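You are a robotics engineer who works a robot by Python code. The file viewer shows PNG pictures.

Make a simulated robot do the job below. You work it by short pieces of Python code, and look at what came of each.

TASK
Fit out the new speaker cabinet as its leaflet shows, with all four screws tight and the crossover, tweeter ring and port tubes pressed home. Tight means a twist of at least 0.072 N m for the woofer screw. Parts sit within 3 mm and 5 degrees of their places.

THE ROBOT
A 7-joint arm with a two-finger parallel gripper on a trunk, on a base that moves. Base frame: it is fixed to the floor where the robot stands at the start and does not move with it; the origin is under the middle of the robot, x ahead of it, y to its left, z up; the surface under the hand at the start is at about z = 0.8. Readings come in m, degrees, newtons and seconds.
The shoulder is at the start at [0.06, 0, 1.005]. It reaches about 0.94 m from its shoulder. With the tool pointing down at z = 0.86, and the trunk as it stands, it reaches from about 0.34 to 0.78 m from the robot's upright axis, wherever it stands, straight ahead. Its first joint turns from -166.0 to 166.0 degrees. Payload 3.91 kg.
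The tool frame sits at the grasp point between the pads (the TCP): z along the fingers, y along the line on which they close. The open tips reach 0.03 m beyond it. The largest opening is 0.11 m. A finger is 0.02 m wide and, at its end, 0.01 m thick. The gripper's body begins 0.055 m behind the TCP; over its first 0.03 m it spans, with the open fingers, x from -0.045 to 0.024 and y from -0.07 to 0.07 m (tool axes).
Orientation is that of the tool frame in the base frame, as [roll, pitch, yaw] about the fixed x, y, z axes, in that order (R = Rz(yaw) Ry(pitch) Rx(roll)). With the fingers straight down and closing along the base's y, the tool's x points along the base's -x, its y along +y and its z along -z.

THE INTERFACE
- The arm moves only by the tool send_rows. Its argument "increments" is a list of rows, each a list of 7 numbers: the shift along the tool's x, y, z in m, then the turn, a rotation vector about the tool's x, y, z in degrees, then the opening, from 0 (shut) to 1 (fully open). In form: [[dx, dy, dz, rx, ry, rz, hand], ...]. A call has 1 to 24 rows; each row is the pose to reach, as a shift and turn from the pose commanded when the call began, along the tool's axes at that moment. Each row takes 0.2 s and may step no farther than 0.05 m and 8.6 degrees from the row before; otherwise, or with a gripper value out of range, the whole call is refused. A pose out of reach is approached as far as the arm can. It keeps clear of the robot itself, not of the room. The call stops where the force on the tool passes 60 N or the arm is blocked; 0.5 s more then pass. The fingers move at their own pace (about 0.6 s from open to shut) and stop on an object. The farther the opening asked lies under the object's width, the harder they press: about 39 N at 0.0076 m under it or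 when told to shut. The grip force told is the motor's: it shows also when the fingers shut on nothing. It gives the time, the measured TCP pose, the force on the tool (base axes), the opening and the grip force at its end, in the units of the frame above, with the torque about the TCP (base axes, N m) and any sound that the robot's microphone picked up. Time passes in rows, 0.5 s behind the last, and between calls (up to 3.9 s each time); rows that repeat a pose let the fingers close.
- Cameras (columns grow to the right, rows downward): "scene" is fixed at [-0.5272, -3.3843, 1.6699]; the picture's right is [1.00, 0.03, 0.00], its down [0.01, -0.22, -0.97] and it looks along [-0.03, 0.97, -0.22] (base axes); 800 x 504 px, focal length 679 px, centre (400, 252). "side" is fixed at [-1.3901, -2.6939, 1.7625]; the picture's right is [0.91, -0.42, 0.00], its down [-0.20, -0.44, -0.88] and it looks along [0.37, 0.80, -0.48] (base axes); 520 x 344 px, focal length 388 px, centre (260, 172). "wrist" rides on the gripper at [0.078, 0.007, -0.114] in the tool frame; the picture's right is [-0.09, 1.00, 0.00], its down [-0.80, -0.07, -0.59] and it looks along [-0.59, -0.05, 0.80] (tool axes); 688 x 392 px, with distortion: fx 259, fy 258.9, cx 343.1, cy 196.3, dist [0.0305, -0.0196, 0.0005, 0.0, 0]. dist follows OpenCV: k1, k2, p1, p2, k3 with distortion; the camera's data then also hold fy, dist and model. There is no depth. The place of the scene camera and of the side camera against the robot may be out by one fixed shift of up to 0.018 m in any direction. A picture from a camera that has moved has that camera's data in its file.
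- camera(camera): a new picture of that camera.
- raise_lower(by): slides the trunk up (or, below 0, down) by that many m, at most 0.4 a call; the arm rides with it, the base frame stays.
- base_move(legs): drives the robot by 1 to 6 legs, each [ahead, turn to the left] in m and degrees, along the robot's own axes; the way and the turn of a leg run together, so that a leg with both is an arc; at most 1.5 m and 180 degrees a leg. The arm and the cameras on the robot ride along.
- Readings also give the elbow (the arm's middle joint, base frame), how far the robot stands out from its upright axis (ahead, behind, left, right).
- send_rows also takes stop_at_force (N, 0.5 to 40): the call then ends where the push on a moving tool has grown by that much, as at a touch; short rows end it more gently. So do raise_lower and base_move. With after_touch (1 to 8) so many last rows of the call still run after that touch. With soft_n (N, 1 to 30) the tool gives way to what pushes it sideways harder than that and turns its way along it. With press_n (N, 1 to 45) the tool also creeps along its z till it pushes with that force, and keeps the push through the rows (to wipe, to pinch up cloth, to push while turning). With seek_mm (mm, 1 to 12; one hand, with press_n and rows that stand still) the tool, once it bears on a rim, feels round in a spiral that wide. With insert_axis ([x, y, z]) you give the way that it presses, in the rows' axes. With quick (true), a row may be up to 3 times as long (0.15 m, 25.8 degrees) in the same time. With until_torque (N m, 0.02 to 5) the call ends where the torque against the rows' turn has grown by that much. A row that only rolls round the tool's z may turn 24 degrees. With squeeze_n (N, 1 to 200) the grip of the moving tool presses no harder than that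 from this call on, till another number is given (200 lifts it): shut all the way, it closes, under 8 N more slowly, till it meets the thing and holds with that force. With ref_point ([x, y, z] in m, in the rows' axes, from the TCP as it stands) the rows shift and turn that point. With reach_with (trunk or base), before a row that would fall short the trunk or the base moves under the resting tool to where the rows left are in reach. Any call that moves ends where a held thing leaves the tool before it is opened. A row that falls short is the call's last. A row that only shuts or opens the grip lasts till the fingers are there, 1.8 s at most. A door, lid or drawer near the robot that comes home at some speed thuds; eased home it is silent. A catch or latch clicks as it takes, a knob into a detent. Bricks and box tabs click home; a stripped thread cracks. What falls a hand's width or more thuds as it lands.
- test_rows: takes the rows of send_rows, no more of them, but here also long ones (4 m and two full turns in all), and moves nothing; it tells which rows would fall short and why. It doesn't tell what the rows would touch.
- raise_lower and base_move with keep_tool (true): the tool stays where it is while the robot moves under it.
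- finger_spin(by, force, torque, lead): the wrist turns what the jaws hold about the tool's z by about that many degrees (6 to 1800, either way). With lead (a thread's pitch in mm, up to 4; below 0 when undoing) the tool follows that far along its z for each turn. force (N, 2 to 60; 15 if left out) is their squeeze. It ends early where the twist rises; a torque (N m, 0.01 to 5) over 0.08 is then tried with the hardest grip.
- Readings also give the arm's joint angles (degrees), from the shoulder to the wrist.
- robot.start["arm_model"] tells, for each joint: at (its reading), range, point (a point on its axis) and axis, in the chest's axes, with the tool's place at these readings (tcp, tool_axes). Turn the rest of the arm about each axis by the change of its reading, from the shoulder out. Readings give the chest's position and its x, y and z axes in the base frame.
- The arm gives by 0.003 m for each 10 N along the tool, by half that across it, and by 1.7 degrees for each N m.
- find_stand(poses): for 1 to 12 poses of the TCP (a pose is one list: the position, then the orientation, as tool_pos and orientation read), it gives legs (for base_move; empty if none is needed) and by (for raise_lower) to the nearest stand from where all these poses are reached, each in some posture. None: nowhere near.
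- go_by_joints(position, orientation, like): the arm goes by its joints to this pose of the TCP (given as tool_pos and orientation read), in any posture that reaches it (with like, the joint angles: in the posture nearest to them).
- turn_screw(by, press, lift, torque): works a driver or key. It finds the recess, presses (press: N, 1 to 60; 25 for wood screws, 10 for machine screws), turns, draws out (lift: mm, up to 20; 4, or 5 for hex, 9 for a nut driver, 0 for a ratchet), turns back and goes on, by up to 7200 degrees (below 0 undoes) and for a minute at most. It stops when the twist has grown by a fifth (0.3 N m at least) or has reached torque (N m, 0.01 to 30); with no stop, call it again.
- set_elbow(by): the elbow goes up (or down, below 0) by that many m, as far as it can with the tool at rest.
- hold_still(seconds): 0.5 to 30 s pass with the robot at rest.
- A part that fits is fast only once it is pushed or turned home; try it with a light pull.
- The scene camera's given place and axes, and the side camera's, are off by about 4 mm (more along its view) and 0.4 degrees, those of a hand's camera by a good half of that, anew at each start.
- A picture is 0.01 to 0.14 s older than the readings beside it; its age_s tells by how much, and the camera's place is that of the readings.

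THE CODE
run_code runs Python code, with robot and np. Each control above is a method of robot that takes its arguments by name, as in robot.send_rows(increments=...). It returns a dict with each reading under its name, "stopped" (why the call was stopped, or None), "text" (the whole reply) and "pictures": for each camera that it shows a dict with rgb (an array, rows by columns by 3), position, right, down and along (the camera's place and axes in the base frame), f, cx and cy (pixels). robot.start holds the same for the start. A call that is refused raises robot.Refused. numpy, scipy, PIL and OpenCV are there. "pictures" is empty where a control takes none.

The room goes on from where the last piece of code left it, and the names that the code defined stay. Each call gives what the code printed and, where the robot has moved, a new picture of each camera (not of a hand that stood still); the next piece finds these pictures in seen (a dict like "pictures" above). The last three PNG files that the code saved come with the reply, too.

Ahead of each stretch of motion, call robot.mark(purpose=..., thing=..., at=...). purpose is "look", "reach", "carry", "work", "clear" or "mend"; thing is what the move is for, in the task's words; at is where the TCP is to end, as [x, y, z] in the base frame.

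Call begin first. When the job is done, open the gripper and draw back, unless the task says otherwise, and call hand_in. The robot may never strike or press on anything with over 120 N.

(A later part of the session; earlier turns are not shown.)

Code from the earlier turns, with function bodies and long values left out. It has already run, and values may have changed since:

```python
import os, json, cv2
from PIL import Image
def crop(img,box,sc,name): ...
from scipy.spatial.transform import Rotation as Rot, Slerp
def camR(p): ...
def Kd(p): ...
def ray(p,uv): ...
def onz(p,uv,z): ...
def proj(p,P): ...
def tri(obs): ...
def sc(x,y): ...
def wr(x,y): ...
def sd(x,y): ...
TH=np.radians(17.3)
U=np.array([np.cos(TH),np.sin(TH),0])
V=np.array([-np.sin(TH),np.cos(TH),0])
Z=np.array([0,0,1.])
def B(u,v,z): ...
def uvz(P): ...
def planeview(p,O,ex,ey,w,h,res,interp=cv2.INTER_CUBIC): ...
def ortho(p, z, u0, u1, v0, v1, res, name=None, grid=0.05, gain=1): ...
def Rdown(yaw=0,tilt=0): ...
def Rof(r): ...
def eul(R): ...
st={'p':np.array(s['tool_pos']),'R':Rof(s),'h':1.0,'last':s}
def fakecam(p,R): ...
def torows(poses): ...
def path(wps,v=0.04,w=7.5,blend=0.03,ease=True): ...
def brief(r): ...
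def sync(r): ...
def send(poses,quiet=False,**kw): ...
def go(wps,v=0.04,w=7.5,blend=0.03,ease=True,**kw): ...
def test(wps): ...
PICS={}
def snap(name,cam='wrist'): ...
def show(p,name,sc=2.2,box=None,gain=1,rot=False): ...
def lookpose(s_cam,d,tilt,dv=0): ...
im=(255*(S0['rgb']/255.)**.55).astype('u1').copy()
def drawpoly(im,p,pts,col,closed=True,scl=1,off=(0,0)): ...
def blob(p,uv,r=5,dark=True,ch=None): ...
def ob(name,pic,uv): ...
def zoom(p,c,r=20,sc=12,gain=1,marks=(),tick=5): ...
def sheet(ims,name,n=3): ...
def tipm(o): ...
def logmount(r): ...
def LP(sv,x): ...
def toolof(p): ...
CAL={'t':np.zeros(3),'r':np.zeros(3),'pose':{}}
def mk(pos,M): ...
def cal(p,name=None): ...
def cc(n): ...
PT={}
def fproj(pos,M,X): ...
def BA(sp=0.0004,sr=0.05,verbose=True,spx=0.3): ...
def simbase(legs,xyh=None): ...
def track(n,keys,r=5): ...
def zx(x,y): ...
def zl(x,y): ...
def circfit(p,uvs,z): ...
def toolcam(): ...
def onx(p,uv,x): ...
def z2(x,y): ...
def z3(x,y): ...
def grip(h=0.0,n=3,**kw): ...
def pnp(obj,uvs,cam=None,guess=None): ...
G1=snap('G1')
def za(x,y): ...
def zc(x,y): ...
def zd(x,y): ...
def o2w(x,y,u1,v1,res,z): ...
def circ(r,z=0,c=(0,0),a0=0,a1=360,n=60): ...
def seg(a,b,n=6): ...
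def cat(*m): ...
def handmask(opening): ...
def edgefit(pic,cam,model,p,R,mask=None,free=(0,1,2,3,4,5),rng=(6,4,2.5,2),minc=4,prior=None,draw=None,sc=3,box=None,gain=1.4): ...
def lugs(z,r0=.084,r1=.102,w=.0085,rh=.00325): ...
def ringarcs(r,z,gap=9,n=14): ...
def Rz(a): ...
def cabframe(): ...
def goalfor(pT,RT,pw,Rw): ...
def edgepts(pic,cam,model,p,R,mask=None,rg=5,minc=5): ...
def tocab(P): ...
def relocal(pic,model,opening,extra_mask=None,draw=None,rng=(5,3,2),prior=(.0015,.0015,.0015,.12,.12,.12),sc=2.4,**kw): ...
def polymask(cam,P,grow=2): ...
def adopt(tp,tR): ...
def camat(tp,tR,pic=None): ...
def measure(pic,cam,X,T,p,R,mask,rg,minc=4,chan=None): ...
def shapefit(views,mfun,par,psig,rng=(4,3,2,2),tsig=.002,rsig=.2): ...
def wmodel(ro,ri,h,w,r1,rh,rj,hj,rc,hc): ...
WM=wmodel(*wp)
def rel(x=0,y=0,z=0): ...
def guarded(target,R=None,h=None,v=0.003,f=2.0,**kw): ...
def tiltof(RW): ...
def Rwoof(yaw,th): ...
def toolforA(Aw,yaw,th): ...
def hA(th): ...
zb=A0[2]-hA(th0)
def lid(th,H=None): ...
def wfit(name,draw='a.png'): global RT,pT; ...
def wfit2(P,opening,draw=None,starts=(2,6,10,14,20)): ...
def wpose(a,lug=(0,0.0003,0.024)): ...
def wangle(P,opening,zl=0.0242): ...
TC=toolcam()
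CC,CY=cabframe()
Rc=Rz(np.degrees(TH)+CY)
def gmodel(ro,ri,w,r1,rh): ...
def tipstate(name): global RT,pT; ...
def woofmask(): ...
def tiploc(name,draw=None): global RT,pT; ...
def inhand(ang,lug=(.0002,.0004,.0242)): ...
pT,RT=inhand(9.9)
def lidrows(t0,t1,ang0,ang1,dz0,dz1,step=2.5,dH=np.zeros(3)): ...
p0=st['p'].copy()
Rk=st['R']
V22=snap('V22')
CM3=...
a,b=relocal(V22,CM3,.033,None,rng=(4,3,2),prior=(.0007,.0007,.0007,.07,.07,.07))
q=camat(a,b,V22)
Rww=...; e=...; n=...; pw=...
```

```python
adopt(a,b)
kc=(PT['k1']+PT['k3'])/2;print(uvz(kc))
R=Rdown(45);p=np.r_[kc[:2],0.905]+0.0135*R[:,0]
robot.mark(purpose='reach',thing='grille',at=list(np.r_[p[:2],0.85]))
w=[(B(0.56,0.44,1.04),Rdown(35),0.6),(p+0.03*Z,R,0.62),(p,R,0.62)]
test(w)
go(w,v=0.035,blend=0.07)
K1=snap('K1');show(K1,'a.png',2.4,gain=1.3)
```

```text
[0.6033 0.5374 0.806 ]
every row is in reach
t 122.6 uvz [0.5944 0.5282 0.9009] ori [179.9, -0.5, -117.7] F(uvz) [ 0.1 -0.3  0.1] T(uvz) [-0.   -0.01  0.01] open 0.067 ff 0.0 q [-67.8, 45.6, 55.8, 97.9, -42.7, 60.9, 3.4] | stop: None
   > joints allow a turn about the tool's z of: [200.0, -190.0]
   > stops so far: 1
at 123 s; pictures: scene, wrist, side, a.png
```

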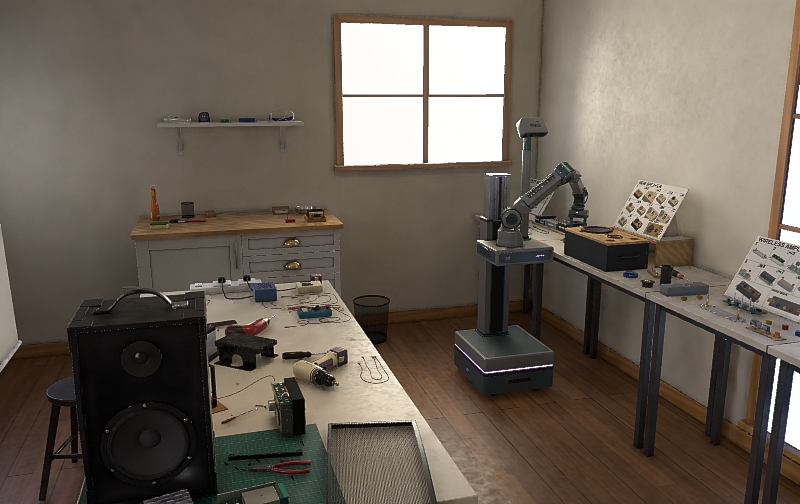

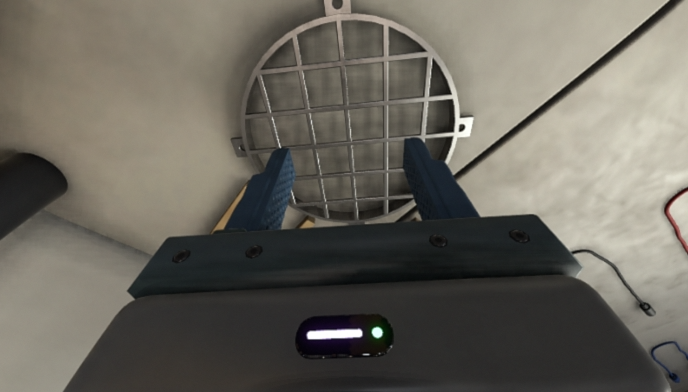

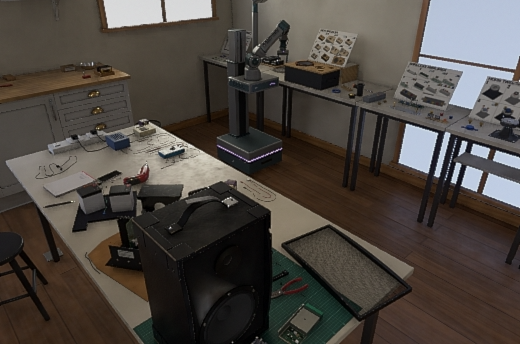

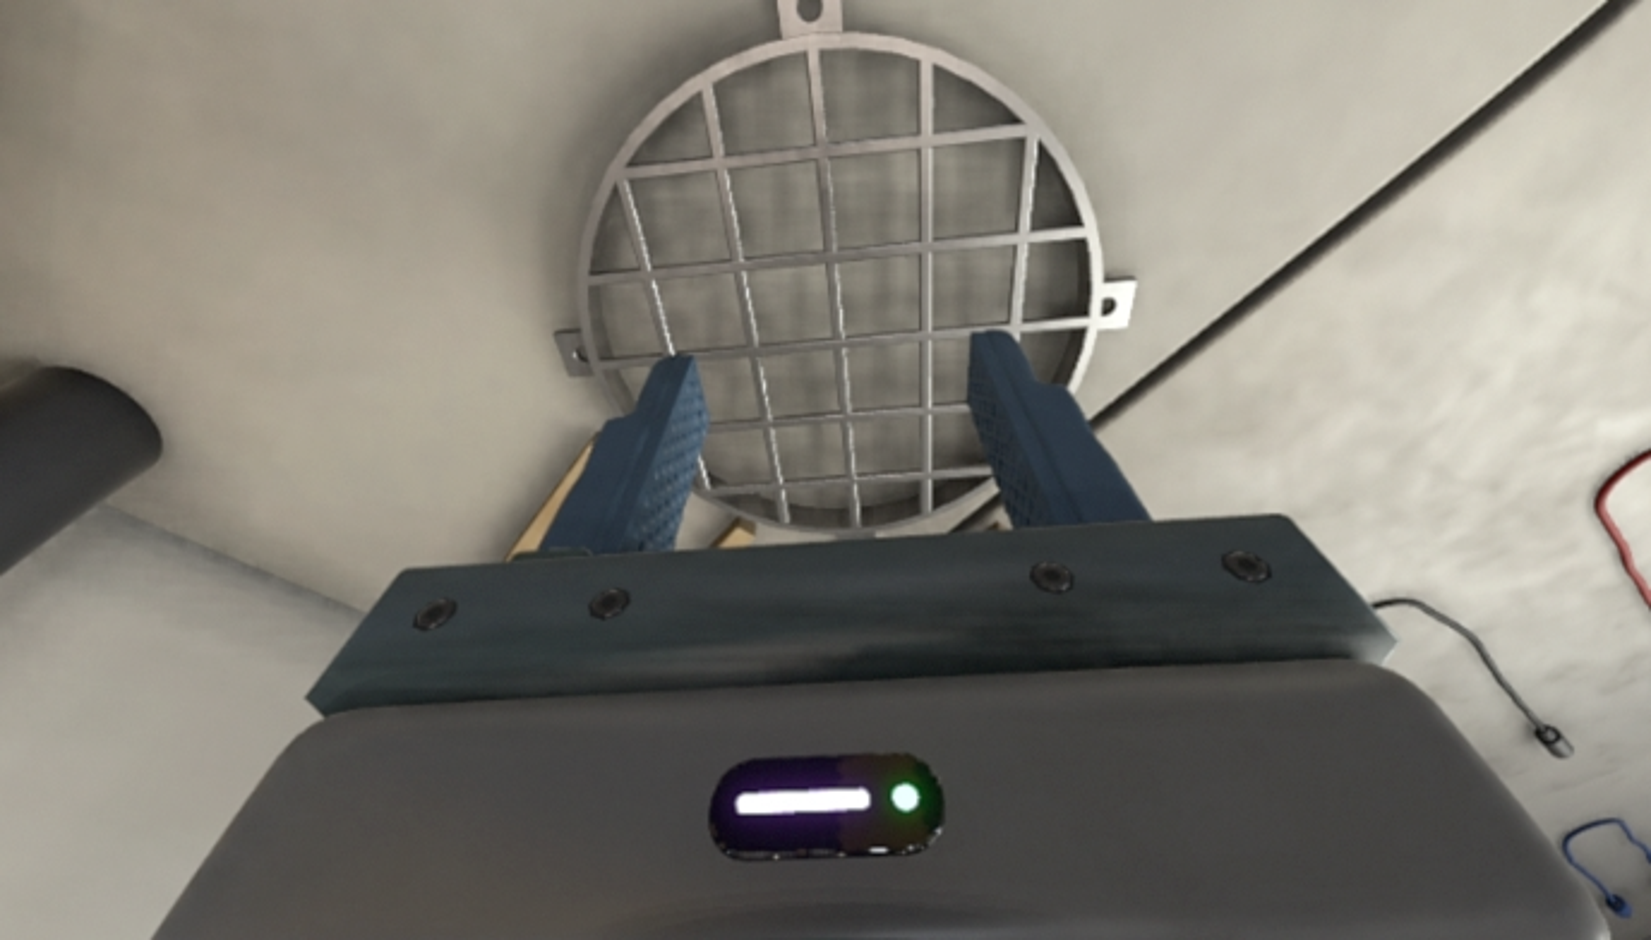

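```python
print(uvz(tri([(cc('K1') if 'K1' in CAL['pose'] else cal(K1),wr(839,346)),(cc('G1'),zb(1404,377))])[0]),uvz(cal(K1)['tp']-st['p']))
def kmodel(ro,ri,h,pitch,bw,w,r1,rh):
    ms=[circ(ro,h),lugs(0,.087,r1,w,rh)]
    for k in range(-2,3):
        for j in range(-2,2):
            if abs(k)==2 and j in(-2,1): continue
            for sg in(1,-1):
                ms+=[seg((k*pitch+sg*bw,(j+.25)*pitch,h),(k*pitch+sg*bw,(j+.75)*pitch,h),2),seg(((j+.25)*pitch,k*pitch+sg*bw,h),((j+.75)*pitch,k*pitch+sg*bw,h),2)]
    return cat(*ms)
Rk0=Rz(np.degrees(TH)+45)
q=cal(K1)
o=uvz(kc)
im=planeview(q,np.r_[kc[:2],0.826]+Rk0@[.11,.11,0],-Rk0[:,1],-Rk0[:,0],.22,.22,0.0002);im=np.ascontiguousarray(im)
for i in range(-10,11):
    for j in range(-10,11): cv2.circle(im,(550+50*i,550+50*j),1,(0,255,0),-1)
Image.fromarray(im).save('a.png')
```

```text
Traceback (most recent call last):
  File "code83", line 2, in <module>
    print(uvz(tri([(cc('K1') if 'K1' in CAL['pose'] else cal(K1),wr(839,346)),(cc('G1'),zb(1404,377))])[0]),uvz(cal(K1)['tp']-st['p']))
                                                                                        ~~^^^^^^^^^^
TypeError: 'numpy.float64' object is not callable
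at 123 s; pictures: none, as the robot has not moved
```

```python
q=cal(K1)
ctop,res=tri([(q,wr(839,346)),(cc('G1'),(310+(1404-904)/6,95+377/6))]);print(uvz(ctop),res,uvz(q['tp']-st['p']))
def kmodel(ro,h,pitch,bw,w,r1,rh):
    ms=[circ(ro,h),lugs(0,.087,r1,w,rh)]
    for k in range(-2,3):
        for j in range(-2,2):
            if abs(k)==2 and j in(-2,1): continue
            for sg in(1,-1):
                ms+=[seg((k*pitch+sg*bw,(j+.25)*pitch,h),(k*pitch+sg*bw,(j+.75)*pitch,h),2),seg(((j+.25)*pitch,k*pitch+sg*bw,h),((j+.75)*pitch,k*pitch+sg*bw,h),2)]
    return cat(*ms)
Rk0=Rz(np.degrees(TH)+45)
im=planeview(q,ctop+Rk0@[.11,.11,0],-Rk0[:,1],-Rk0[:,0],.22,.22,0.0002);im=np.ascontiguousarray(im)
for i in range(-10,11):
    for j in range(-10,11): cv2.circle(im,(550+50*i,550+50*j),1,(0,255,0),-1)
Image.fromarray(im).save('a.png')
```

```text
[0.5942 0.5324 0.8418] [array([ 0.8, -0.7]), array([-0.1,  0.5])] [-0.0008  0.0001 -0.0035]
at 123 s; pictures: a.png
```

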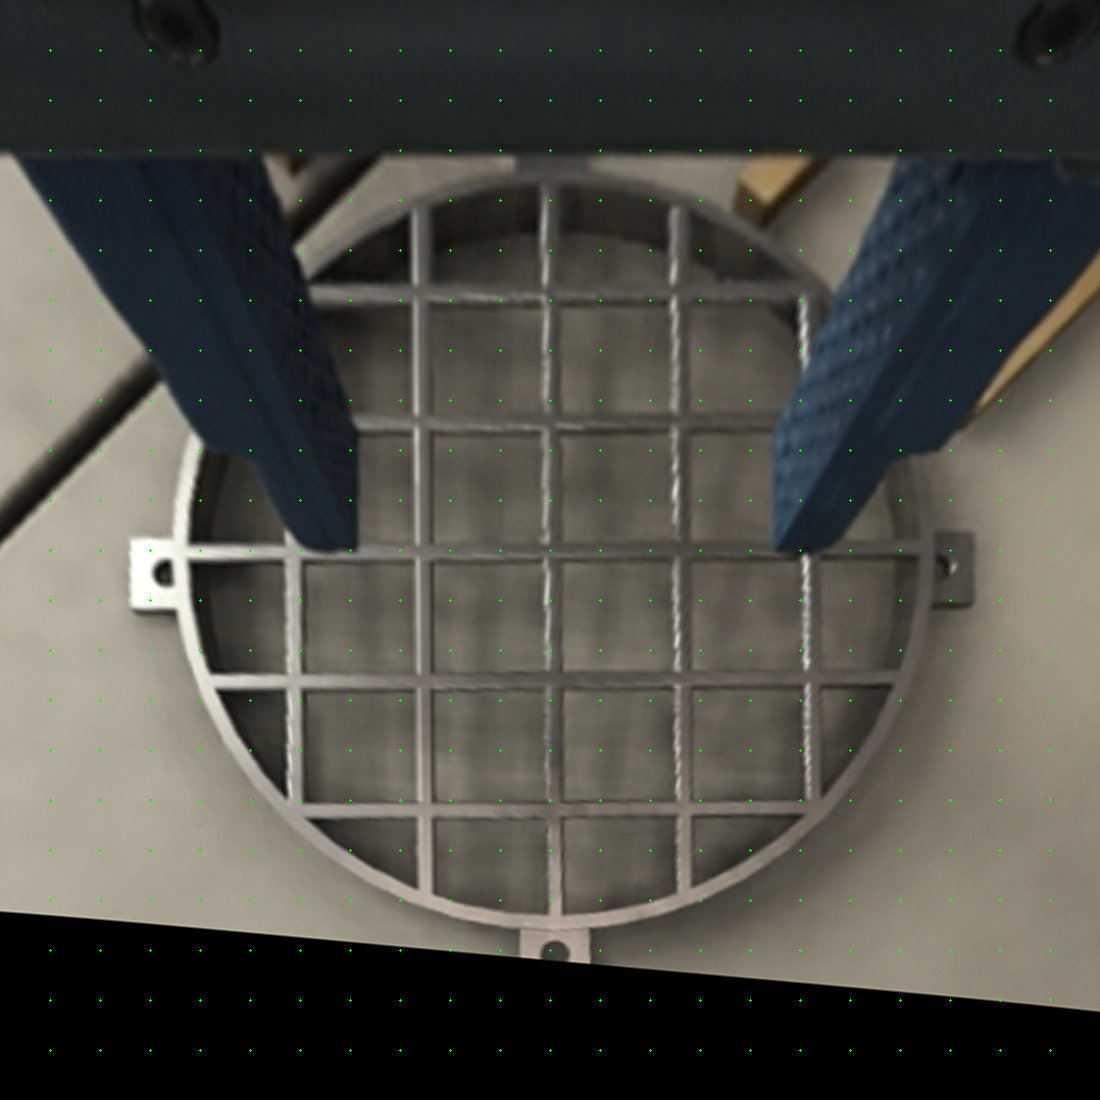

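```python
Rk0=Rz(np.degrees(TH)+45.5)
pk=np.r_[kc[:2],0.8063]
views=[(K1,cal(K1),pk,Rk0,handmask(.067)),(G1,cc('G1'),pk,Rk0,handmask(.066))]
kp,poses=shapefit(views,kmodel,[.086,.0115,.0294,.0015,.009,.103,.003],np.array([.002,.002,.001,.0003,.001,.001,.0005]),rng=(2.5,2,1.5,1.5),tsig=.0015)
KM=kmodel(*kp);q=cal(K1)
pT,RT,e,n=edgefit(K1,TC,KM,q['tR'].T@(poses[0][0]-q['tp']),q['tR'].T@poses[0][1],handmask(.067),draw='a.png',sc=5,rng=(1.5,1.5));print(pT,eul(RT),e,n)
```

```text
par [ 85.08   7.97  29.31   0.4    8.63 102.05   2.68] rms 0.45
[[-1.5   0.23  2.28 -1.52 -0.84 -1.01]
 [ 0.59  1.66 -2.09 -0.23  0.06 -0.07]]
[-0.0146  0.0011  0.0928] [ 177.9536    1.6486 -179.4262] 0.5429076731684325 180
at 123 s; pictures: a.png
```

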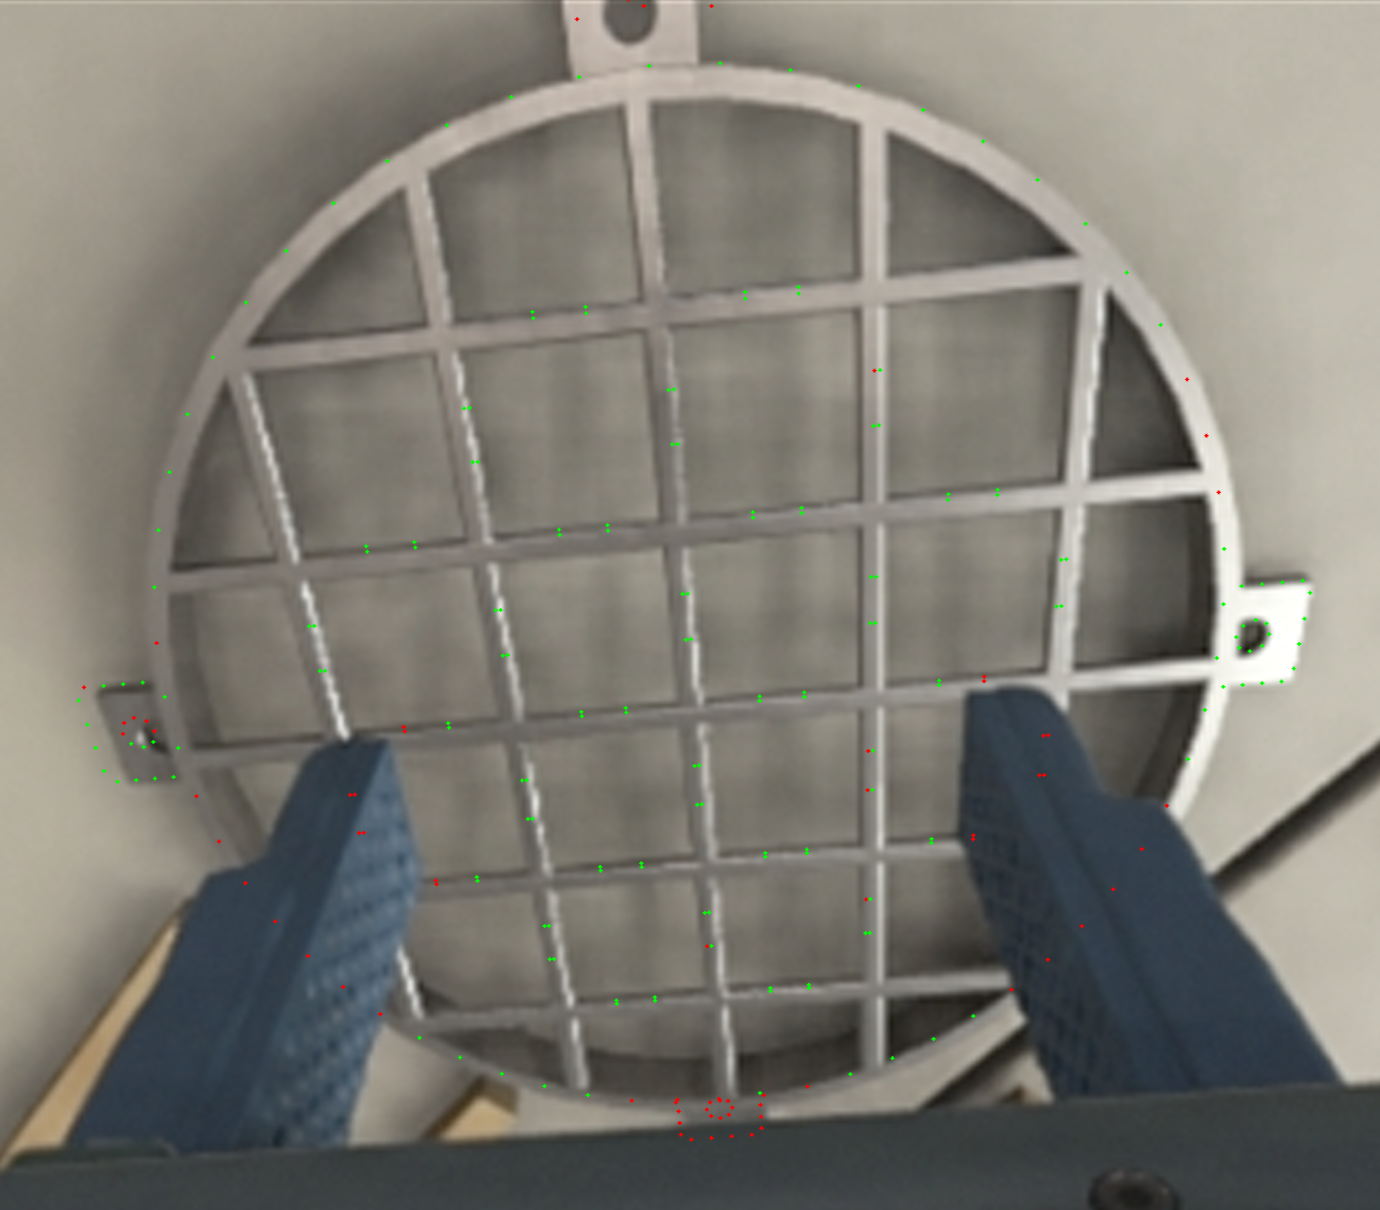

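```python
q=cal(K1);cx=onz(q,wr(839,346),0.8178);print(uvz(cx),uvz(kc))
P=onz(q,np.array([wr(1016,328),wr(668,357),wr(822,150),wr(850,481)]),0.8178);d=P[0]-P[1];d2=P[3]-P[2]
ky=(np.degrees(np.arctan2(d@V,d@U))-90+np.degrees(np.arctan2(d2@V,d2@U)))/2;print(ky,np.linalg.norm(d)/4,np.linalg.norm(d2)/4)
adopt(q['tp'],q['tR'])
R=Rdown(ky);pg=cx+0.0147*R[:,0]+(0.03-0.007)*Z
go([(pg+0.016*Z,R,0.71)],v=0.016)
K2=snap('K2');q=cal(K2)
sheet([zoom(K2,(347,150),110,5,1.5,[proj(q,cx+R@[i*.0294,j*.0294,0]) for i in(-1,0,1,2) for j in(-2,-1,0,1,2)],tick=20)],'a.png')
```

```text
[0.6031 0.5397 0.8178] [0.6033 0.5374 0.806 ]
45.049126261783144 0.02968650827901818 0.029531460530308435
t 124.2 uvz [0.5953 0.5303 0.8562] ori [179.9, 0.4, -117.7] F(uvz) [ 0.5 -0.1 -0.7] T(uvz) [-0.01 -0.02  0.03] open 0.0783 ff 0.1 q [-69.7, 48.8, 52.3, 99.6, -46.0, 55.4, 5.7] | stop: None
   > joints allow a turn about the tool's z of: [200.0, -190.0]
   > stops so far: 1
at 124 s; pictures: scene, wrist, side, a.png
```

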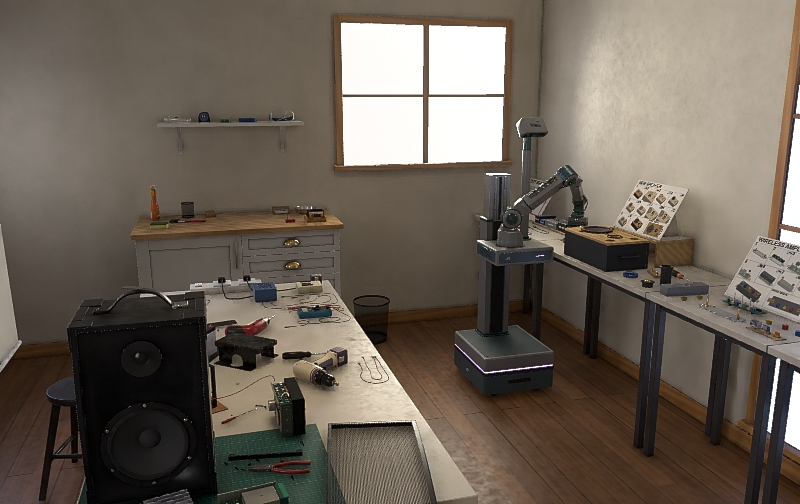

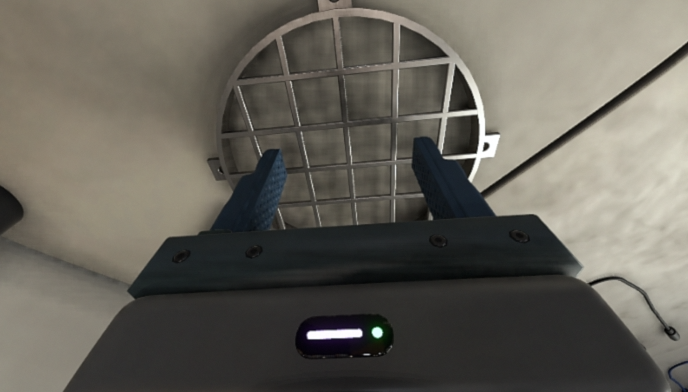

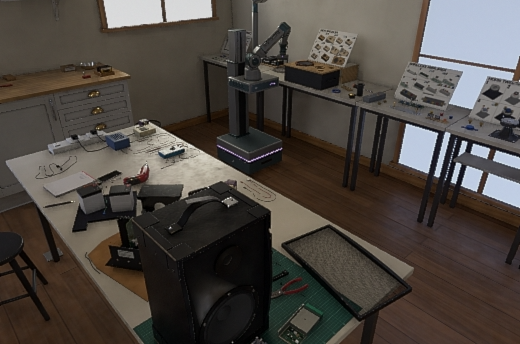

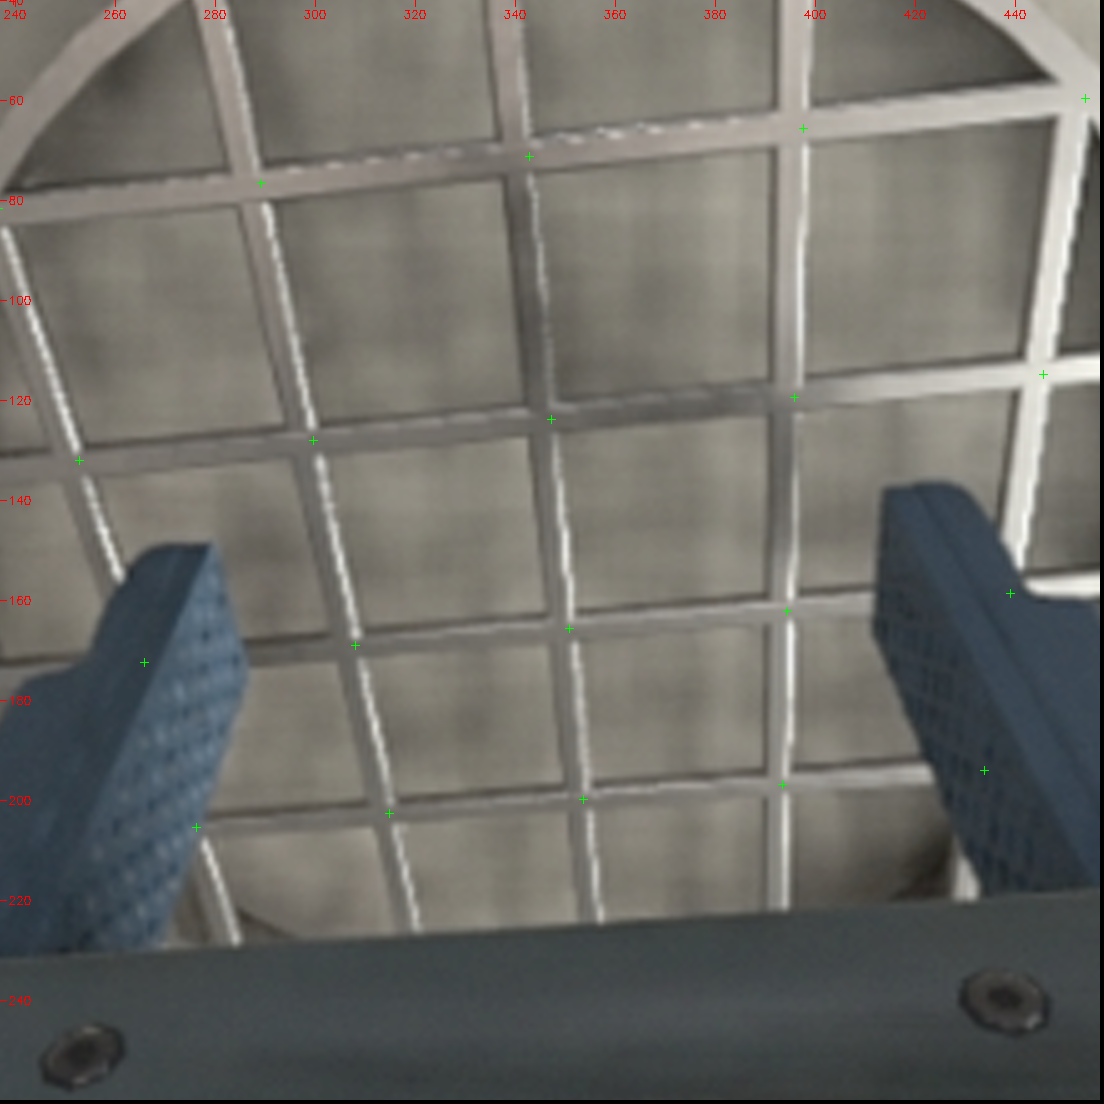

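```python
def zk(x,y): return (237+x/5,40+y/5)
obj=[(0,0,0),(0,.0295,0),(0,-.0295,0),(.0295,0,0),(.0295,.0295,0),(.0295,-.0295,0),(.0295,.059,0),(.0295,-.059,0),(.059,0,0),(.059,.0295,0),(.059,-.0295,0),(-.0295,0,0),(-.0295,.0295,0),(-.0295,-.0295,0)]
uvs=[zk(*a) for a in[(560,628),(784,605),(345,646),(539,418),(788,395),(302,440),(1034,373),(68,461),(515,154),(795,127),(250,184),(577,799),(780,781),(380,813)]]
po,Ro,e=pnp(obj,uvs);print(po,eul(Ro),e)
r=guarded(rel(po[0]+0.0147,po[1],po[2]-0.023),v=0.004,f=3)
K3=snap('K3');show(K3,'a.png',4,(180,0,520,240),gain=1.4)
```

```text
[-0.0121  0.0007  0.0406] [ 0.3389  0.734  -0.3668] 0.841449369549025
t 125.7 uvz [0.5918 0.53   0.8401] ori [179.9, 0.4, -117.7] F(uvz) [-0.7 -0.4  0.4] T(uvz) [-0.02 -0.04  0.03] open 0.0783 ff 0.0 q [-69.8, 50.1, 51.8, 100.6, -47.9, 53.9, 7.2] | stop: None
   > joints allow a turn about the tool's z of: [200.0, -190.0]
   > stops so far: 1
at 126 s; pictures: scene, wrist, side, a.png
```

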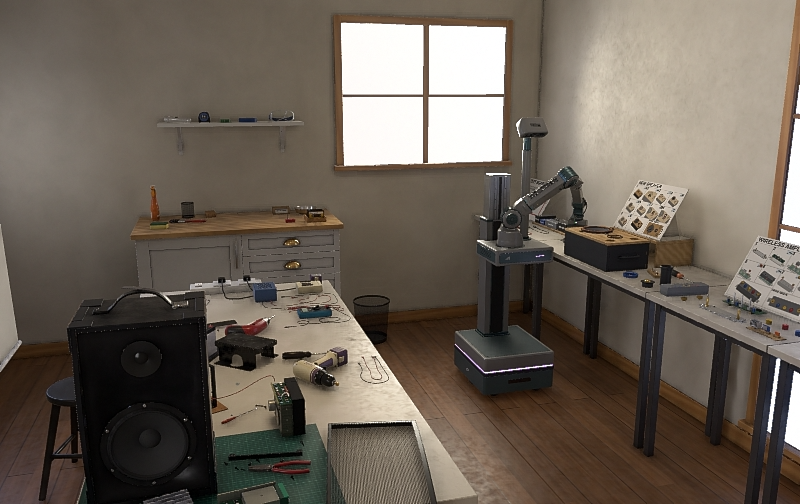

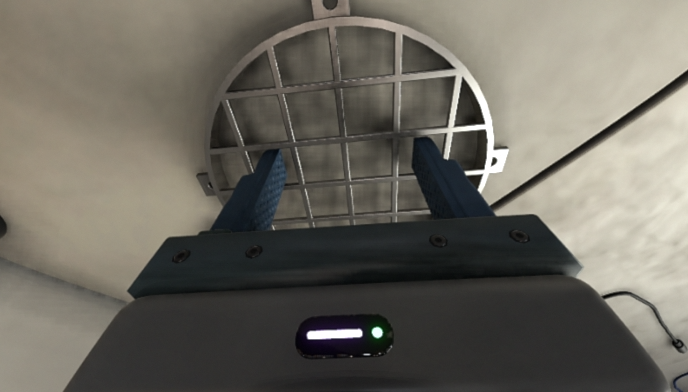

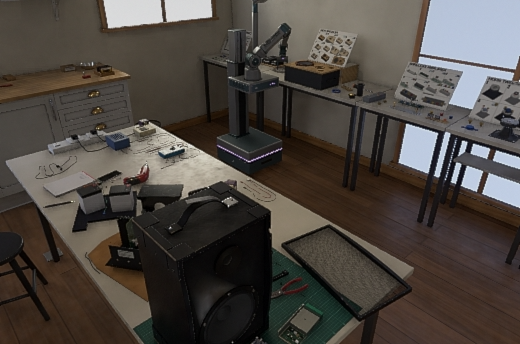

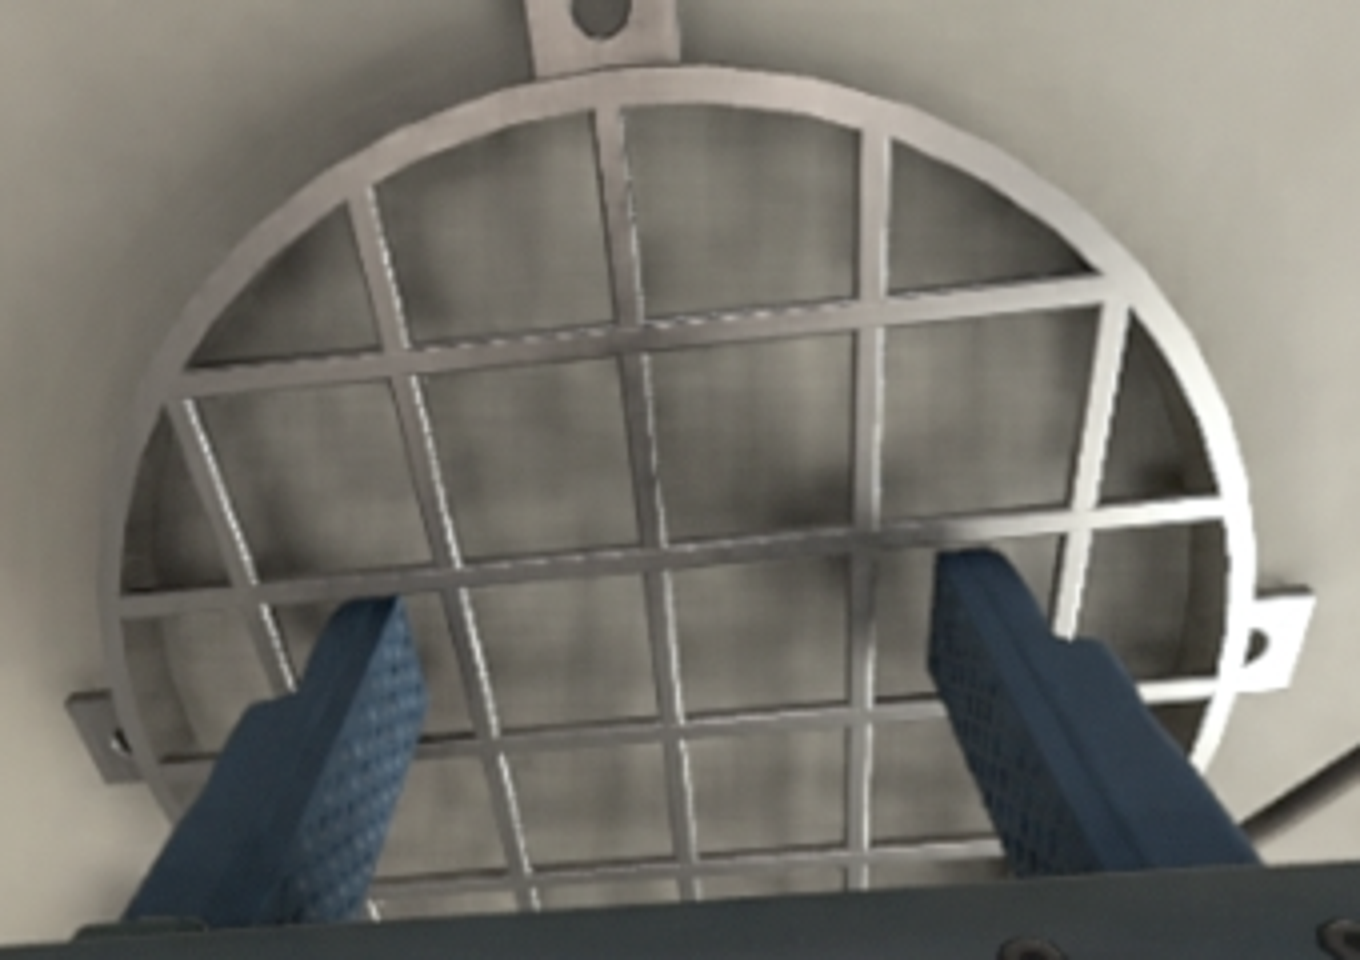

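```python
r=send([(st['p'],st['R'],0.6),(st['p'],st['R'],0.3),(st['p'],st['R'],0.3)])
assert 0.056<r['opening']<0.066
R=Rdown(CY);pgoal=CC+0.0147*R[:,0]+0.0458*Z
robot.mark(purpose='carry',thing='grille',at=list(pgoal))
w=[(st['p']+0.05*Z,None,None),(B(0.575,0.46,1.04),Rdown(35),None),(pgoal+0.05*Z,R,None),(pgoal+0.017*Z,R,None)]
go(w,v=0.032,blend=0.05)
K4=snap('K4');show(K4,'a.png',4,(170,0,530,240),gain=1.6)
```

```text
t 126.9 uvz [0.5931 0.5294 0.8401] ori [-180.0, 0.5, -117.9] F(uvz) [0.2 0.7 1. ] T(uvz) [ 0.17  0.14 -0.03] open 0.0638 ff 38.7 q [-69.8, 50.0, 51.7, 100.8, -48.1, 53.5, 7.5] | stop: None
   > mean force: [0.22, -0.04, 0.56]
   > joints allow a turn about the tool's z of: [200.0, -190.0]
   > stops so far: 1
t 131.3 uvz [0.4797 0.1497 1.0099] ori [179.6, 0.2, -162.2] F(uvz) [ 0.2  0.2 -2.2] T(uvz) [-0.02  0.05  0.04] open 0.0638 ff 38.6 q [-11.7, 24.8, 59.6, 105.4, -23.4, 63.3, -10.6] | stop: None
   > joints allow a turn about the tool's z of: [200.0, -200.0]
   > stops so far: 1
at 131 s; pictures: scene, wrist, side, a.png
```

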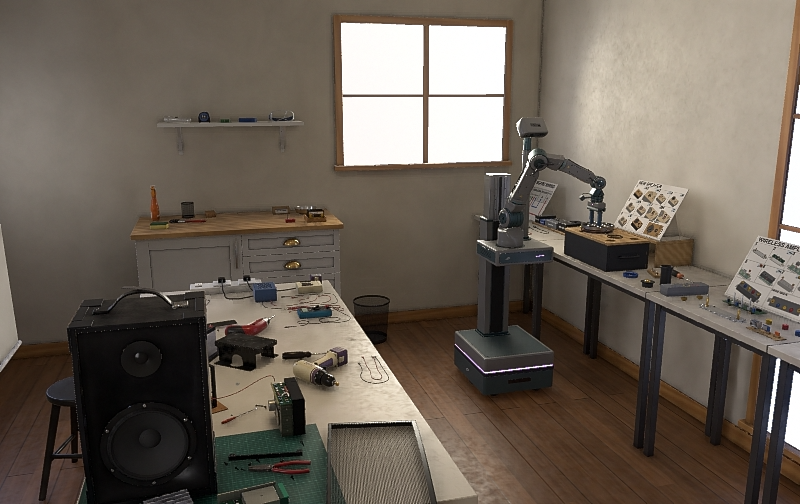

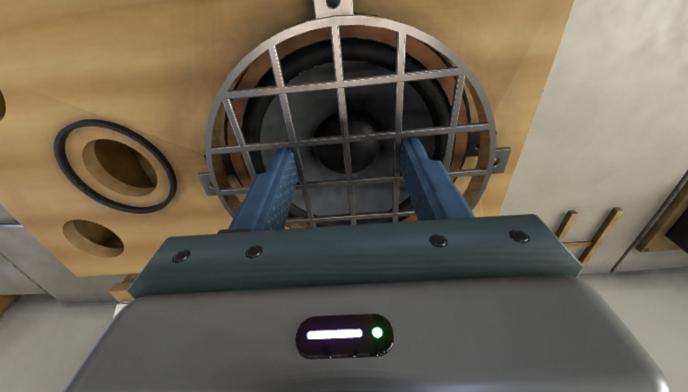

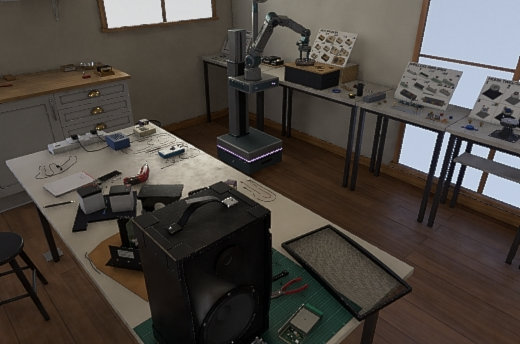

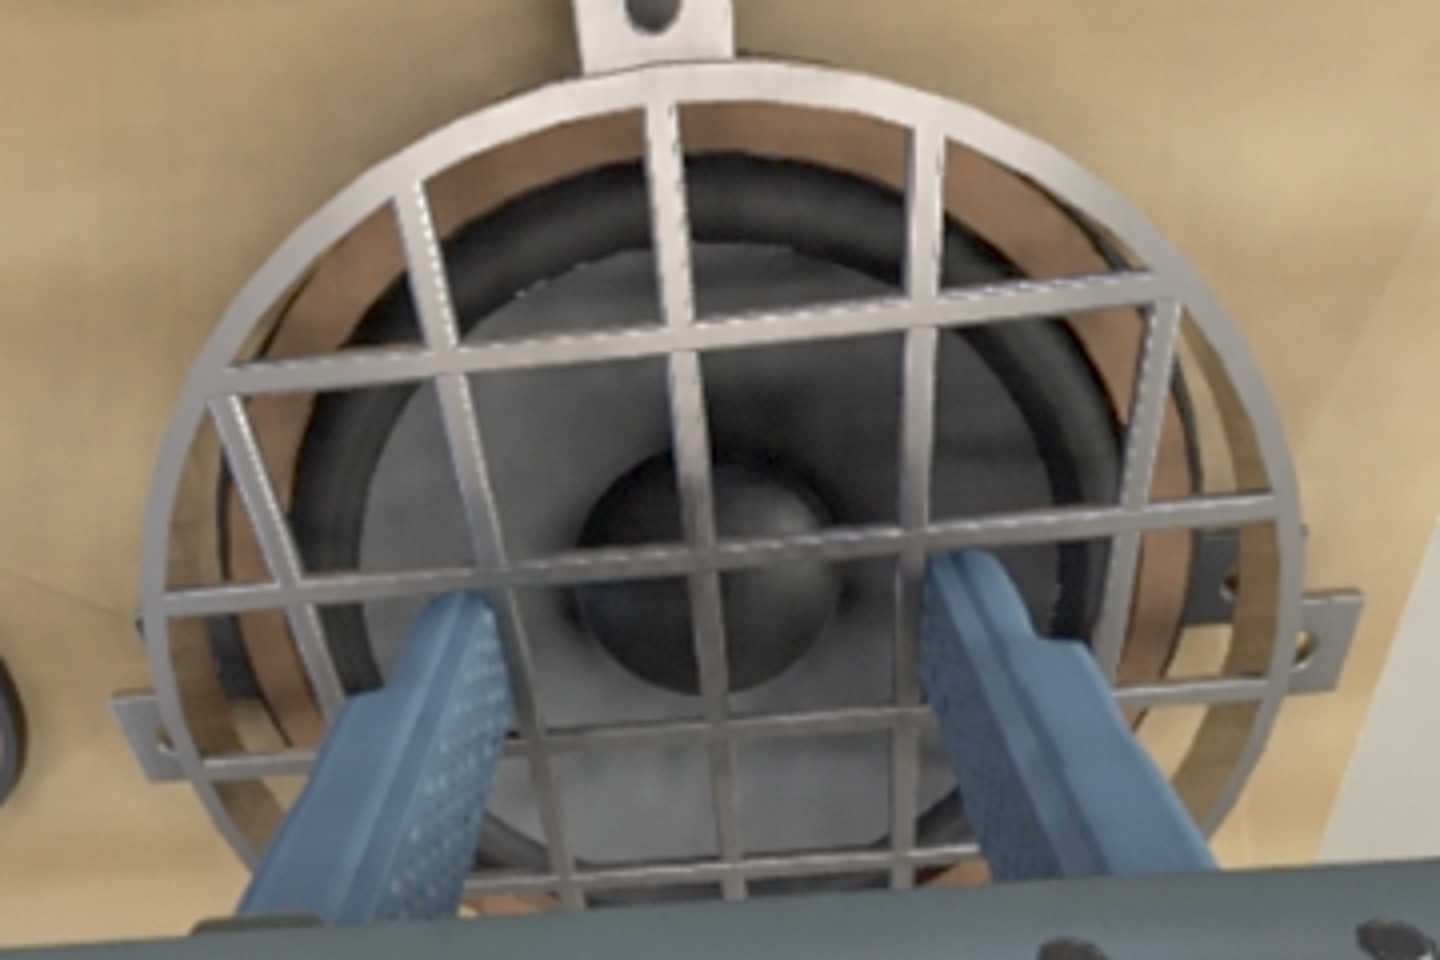

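```python
import inspect
show(PICS['K4'],'a.png',2)
```

```text
at 131 s; pictures: a.png
```

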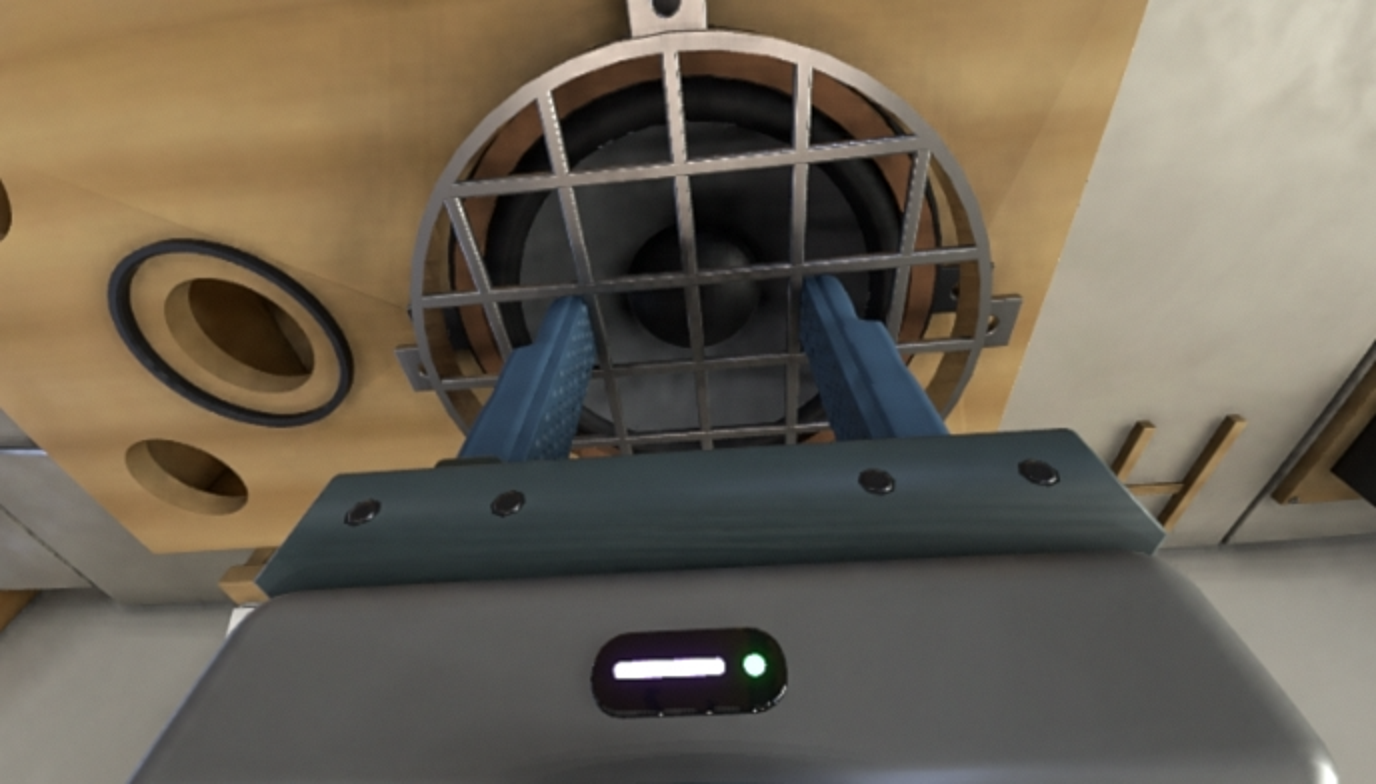

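```python
print({k:np.round(uvz(v),4).tolist() for k,v in PT.items()})
for n in ['CM3','LM','CM2','WM','GM']:
    X=globals()[n][0];print(n,X.shape,X.min(0).round(4),X.max(0).round(4))
print(list(PICS.keys()))
print(CC,uvz(CC),CY,Rc)
print(st['p'],uvz(st['p']),eul(st['R']),st['h'])
print(PICS['K4']['tool'])
print(st['last']['text'])
```

```text
{'hL': [0.4896, 0.2421, 0.9502], 'hF': [0.5844, 0.149, 0.9502], 'hR': [0.4917, 0.0538, 0.9502], 'hN': [0.3964, 0.1474, 0.9502], 'pegL': [0.4899, 0.1841, 0.8186], 'pegR': [0.4906, 0.1118, 0.8186], 'cFL': [0.6115, 0.278, 0.9502], 'lBL': [0.6725, 0.2752, 0.9452], 'lBR': [0.6766, -0.1468, 0.9452], 'fBL': [0.6762, 0.2655, 0.9515], 'f9': [0.6775, 0.1653, 0.9515], 'r1': [0.47, 0.1673, 0.8186], 'r2': [0.5103, 0.168, 0.8186], 'r3': [0.5107, 0.1274, 0.8187], 'b1': [0.7272, -0.3921, 0.8019], 'b2': [0.7792, -0.3731, 0.8018], 'b3': [0.81, -0.4586, 0.8019], 'b4': [0.7576, -0.4772, 0.8019], 'bh1': [0.756, -0.3912, 0.8018], 'bh2': [0.7805, -0.4595, 0.8019], 'coil': [0.765, -0.416, 0.8283], 'g1': [0.7157, 0.4681, 0.813], 'g2': [0.8485, 0.4691, 0.8131], 'g3': [0.8475, 0.6019, 0.813], 'w2': [0.5169, 0.4589, 0.8726], 'k1': [0.6704, 0.4713, 0.806], 'w1': [0.5183, 0.3272, 0.8727], 'w4': [0.3862, 0.3262, 0.8726], 'w3': [0.3851, 0.4585, 0.8726], 'k3': [0.5362, 0.6035, 0.8059], 'k4': [0.5381, 0.4714, 0.806], 'lTL': [0.8219, 0.2759, 1.2055], 'lTR': [0.8282, -0.1458, 1.2054], 'cFR': [0.6159, -0.1512, 0.9502], 'fR1': [0.7225, -0.1355, 1.0281], 'fL2': [0.7625, 0.2647, 1.1044]}
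CM3 (120, 3) [-0.116  -0.3003  0.    ] [0.331  0.1283 0.2487]
LM (160, 3) [-0.0945 -0.3003  0.    ] [0.3348 0.1283 0.2553]
CM2 (150, 3) [-0.122  -0.1962 -0.012 ] [0.122 0.128 0.   ]
WM (284, 3) [-0.103  -0.103  -0.0172] [0.103  0.103  0.0073]
GM (196, 3) [-0.102 -0.102  0.   ] [0.102 0.102 0.   ]
['L1', 'L2', 'C1', 'W0', 'C2', 'C3', 'X1', 'X2', 'X3', 'X4', 'X5', 'X6', 'X7', 'X8', 'G1', 'G2', 'G3', 'G4', 'G5', 'G6', 'G7', 'G8', 'V1', 'V2', 'V3', 'V4', 'V5', 'V6', 'V7', 'V8', 'V9', 'S9', 'V10', 'V11', 'V12', 'V13', 'V14', 'V15', 'V16', 'V17', 'V18', 'V19', 'V20', 'V21', 'V22', 'K1', 'K2', 'K3', 'K4']
[0.4243 0.2872 0.9502] [0.4905 0.1481 0.9502] 0.5568447864068196 [[ 0.9518 -0.3066  0.    ]
 [ 0.3066  0.9518  0.    ]
 [ 0.      0.      1.    ]]
[0.4103 0.2827 1.013 ] [0.4758 0.1479 1.013 ] [-180.        0.     -162.1432] 0.3
(array([0.4135, 0.2856, 1.0099]), array([[-0.9521, -0.3057,  0.0012],
       [-0.3057,  0.9521,  0.0077],
       [-0.0035,  0.007 , -1.    ]]))
time_s: 131.3
tool_pos: [0.4135, 0.2856, 1.0099]
orientation: [179.6, 0.2, -162.2]
force: [0.1, 0.2, -2.2]
torque: [-0.03, 0.04, 0.04]
opening: 0.0638
finger_force: 38.6
joint angles: [-11.7, 24.8, 59.6, 105.4, -23.4, 63.3, -10.6]
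elbow: [0.0827, 0.2552, 1.3404]
joints allow a turn about the tool's z of: [200.0, -200.0]
trunk travel left (down, up): [-0.45, 0.16]
robot x, y, heading: [-0.0494, 0.4549, -72.8]
stands out: [0.355, 0.254, 0.437, 0.258]
chest position: [-0.0481, 0.4528, 1.0031]
chest axes: [[0.3013, -0.9535, -0.0002], [0.9535, 0.3013, -0.0004], [0.0004, -0.0001, 1.0]]
stops so far: 1
at 131 s; pictures: none, as the robot has not moved
```

```python
p=PICS['K4'];TC=toolcam()
def k4(x,y): return (170+x/4,y/4)
# grille frame: X toward the camera (tool x), Y = -tool y (so Z up), bars' top at z=0
pts={(0,0):(721,733),(1,0):(704,557),(1,-1):(913,537),(1,1):(497,577),(1,-2):(1127,519),(1,2):(288,596),(2,0):(680,338),(2,-1):(923,311),(2,1):(443,360),(0,-1):(908,715),(0,1):(532,747),(-1,0):(731,870),(-1,-1):(903,857),(-1,1):(567,884)}
for pit in (0.0295,0.03,0.0305):
    po,Ro,e=pnp([(a*pit,b*pit,0) for a,b in pts],np.array([k4(*v) for v in pts.values()]))
    print(pit,po.round(4),Rot.from_matrix(np.diag([1,-1,-1])@Ro).as_rotvec(degrees=True).round(2),e)
show(p,'a.png',4,(180,0,520,240),1.3)
```

```text
0.0295 [-0.0147  0.0005  0.0233] [ 1.06 -0.53  0.31] 0.6810002633498584
0.03 [-0.0163  0.0004  0.0256] [ 1.06 -0.53  0.31] 0.6810002633498584
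0.0305 [-0.0178  0.0004  0.0279] [ 1.06 -0.53  0.31] 0.6810002633498584
at 131 s; pictures: a.png
```

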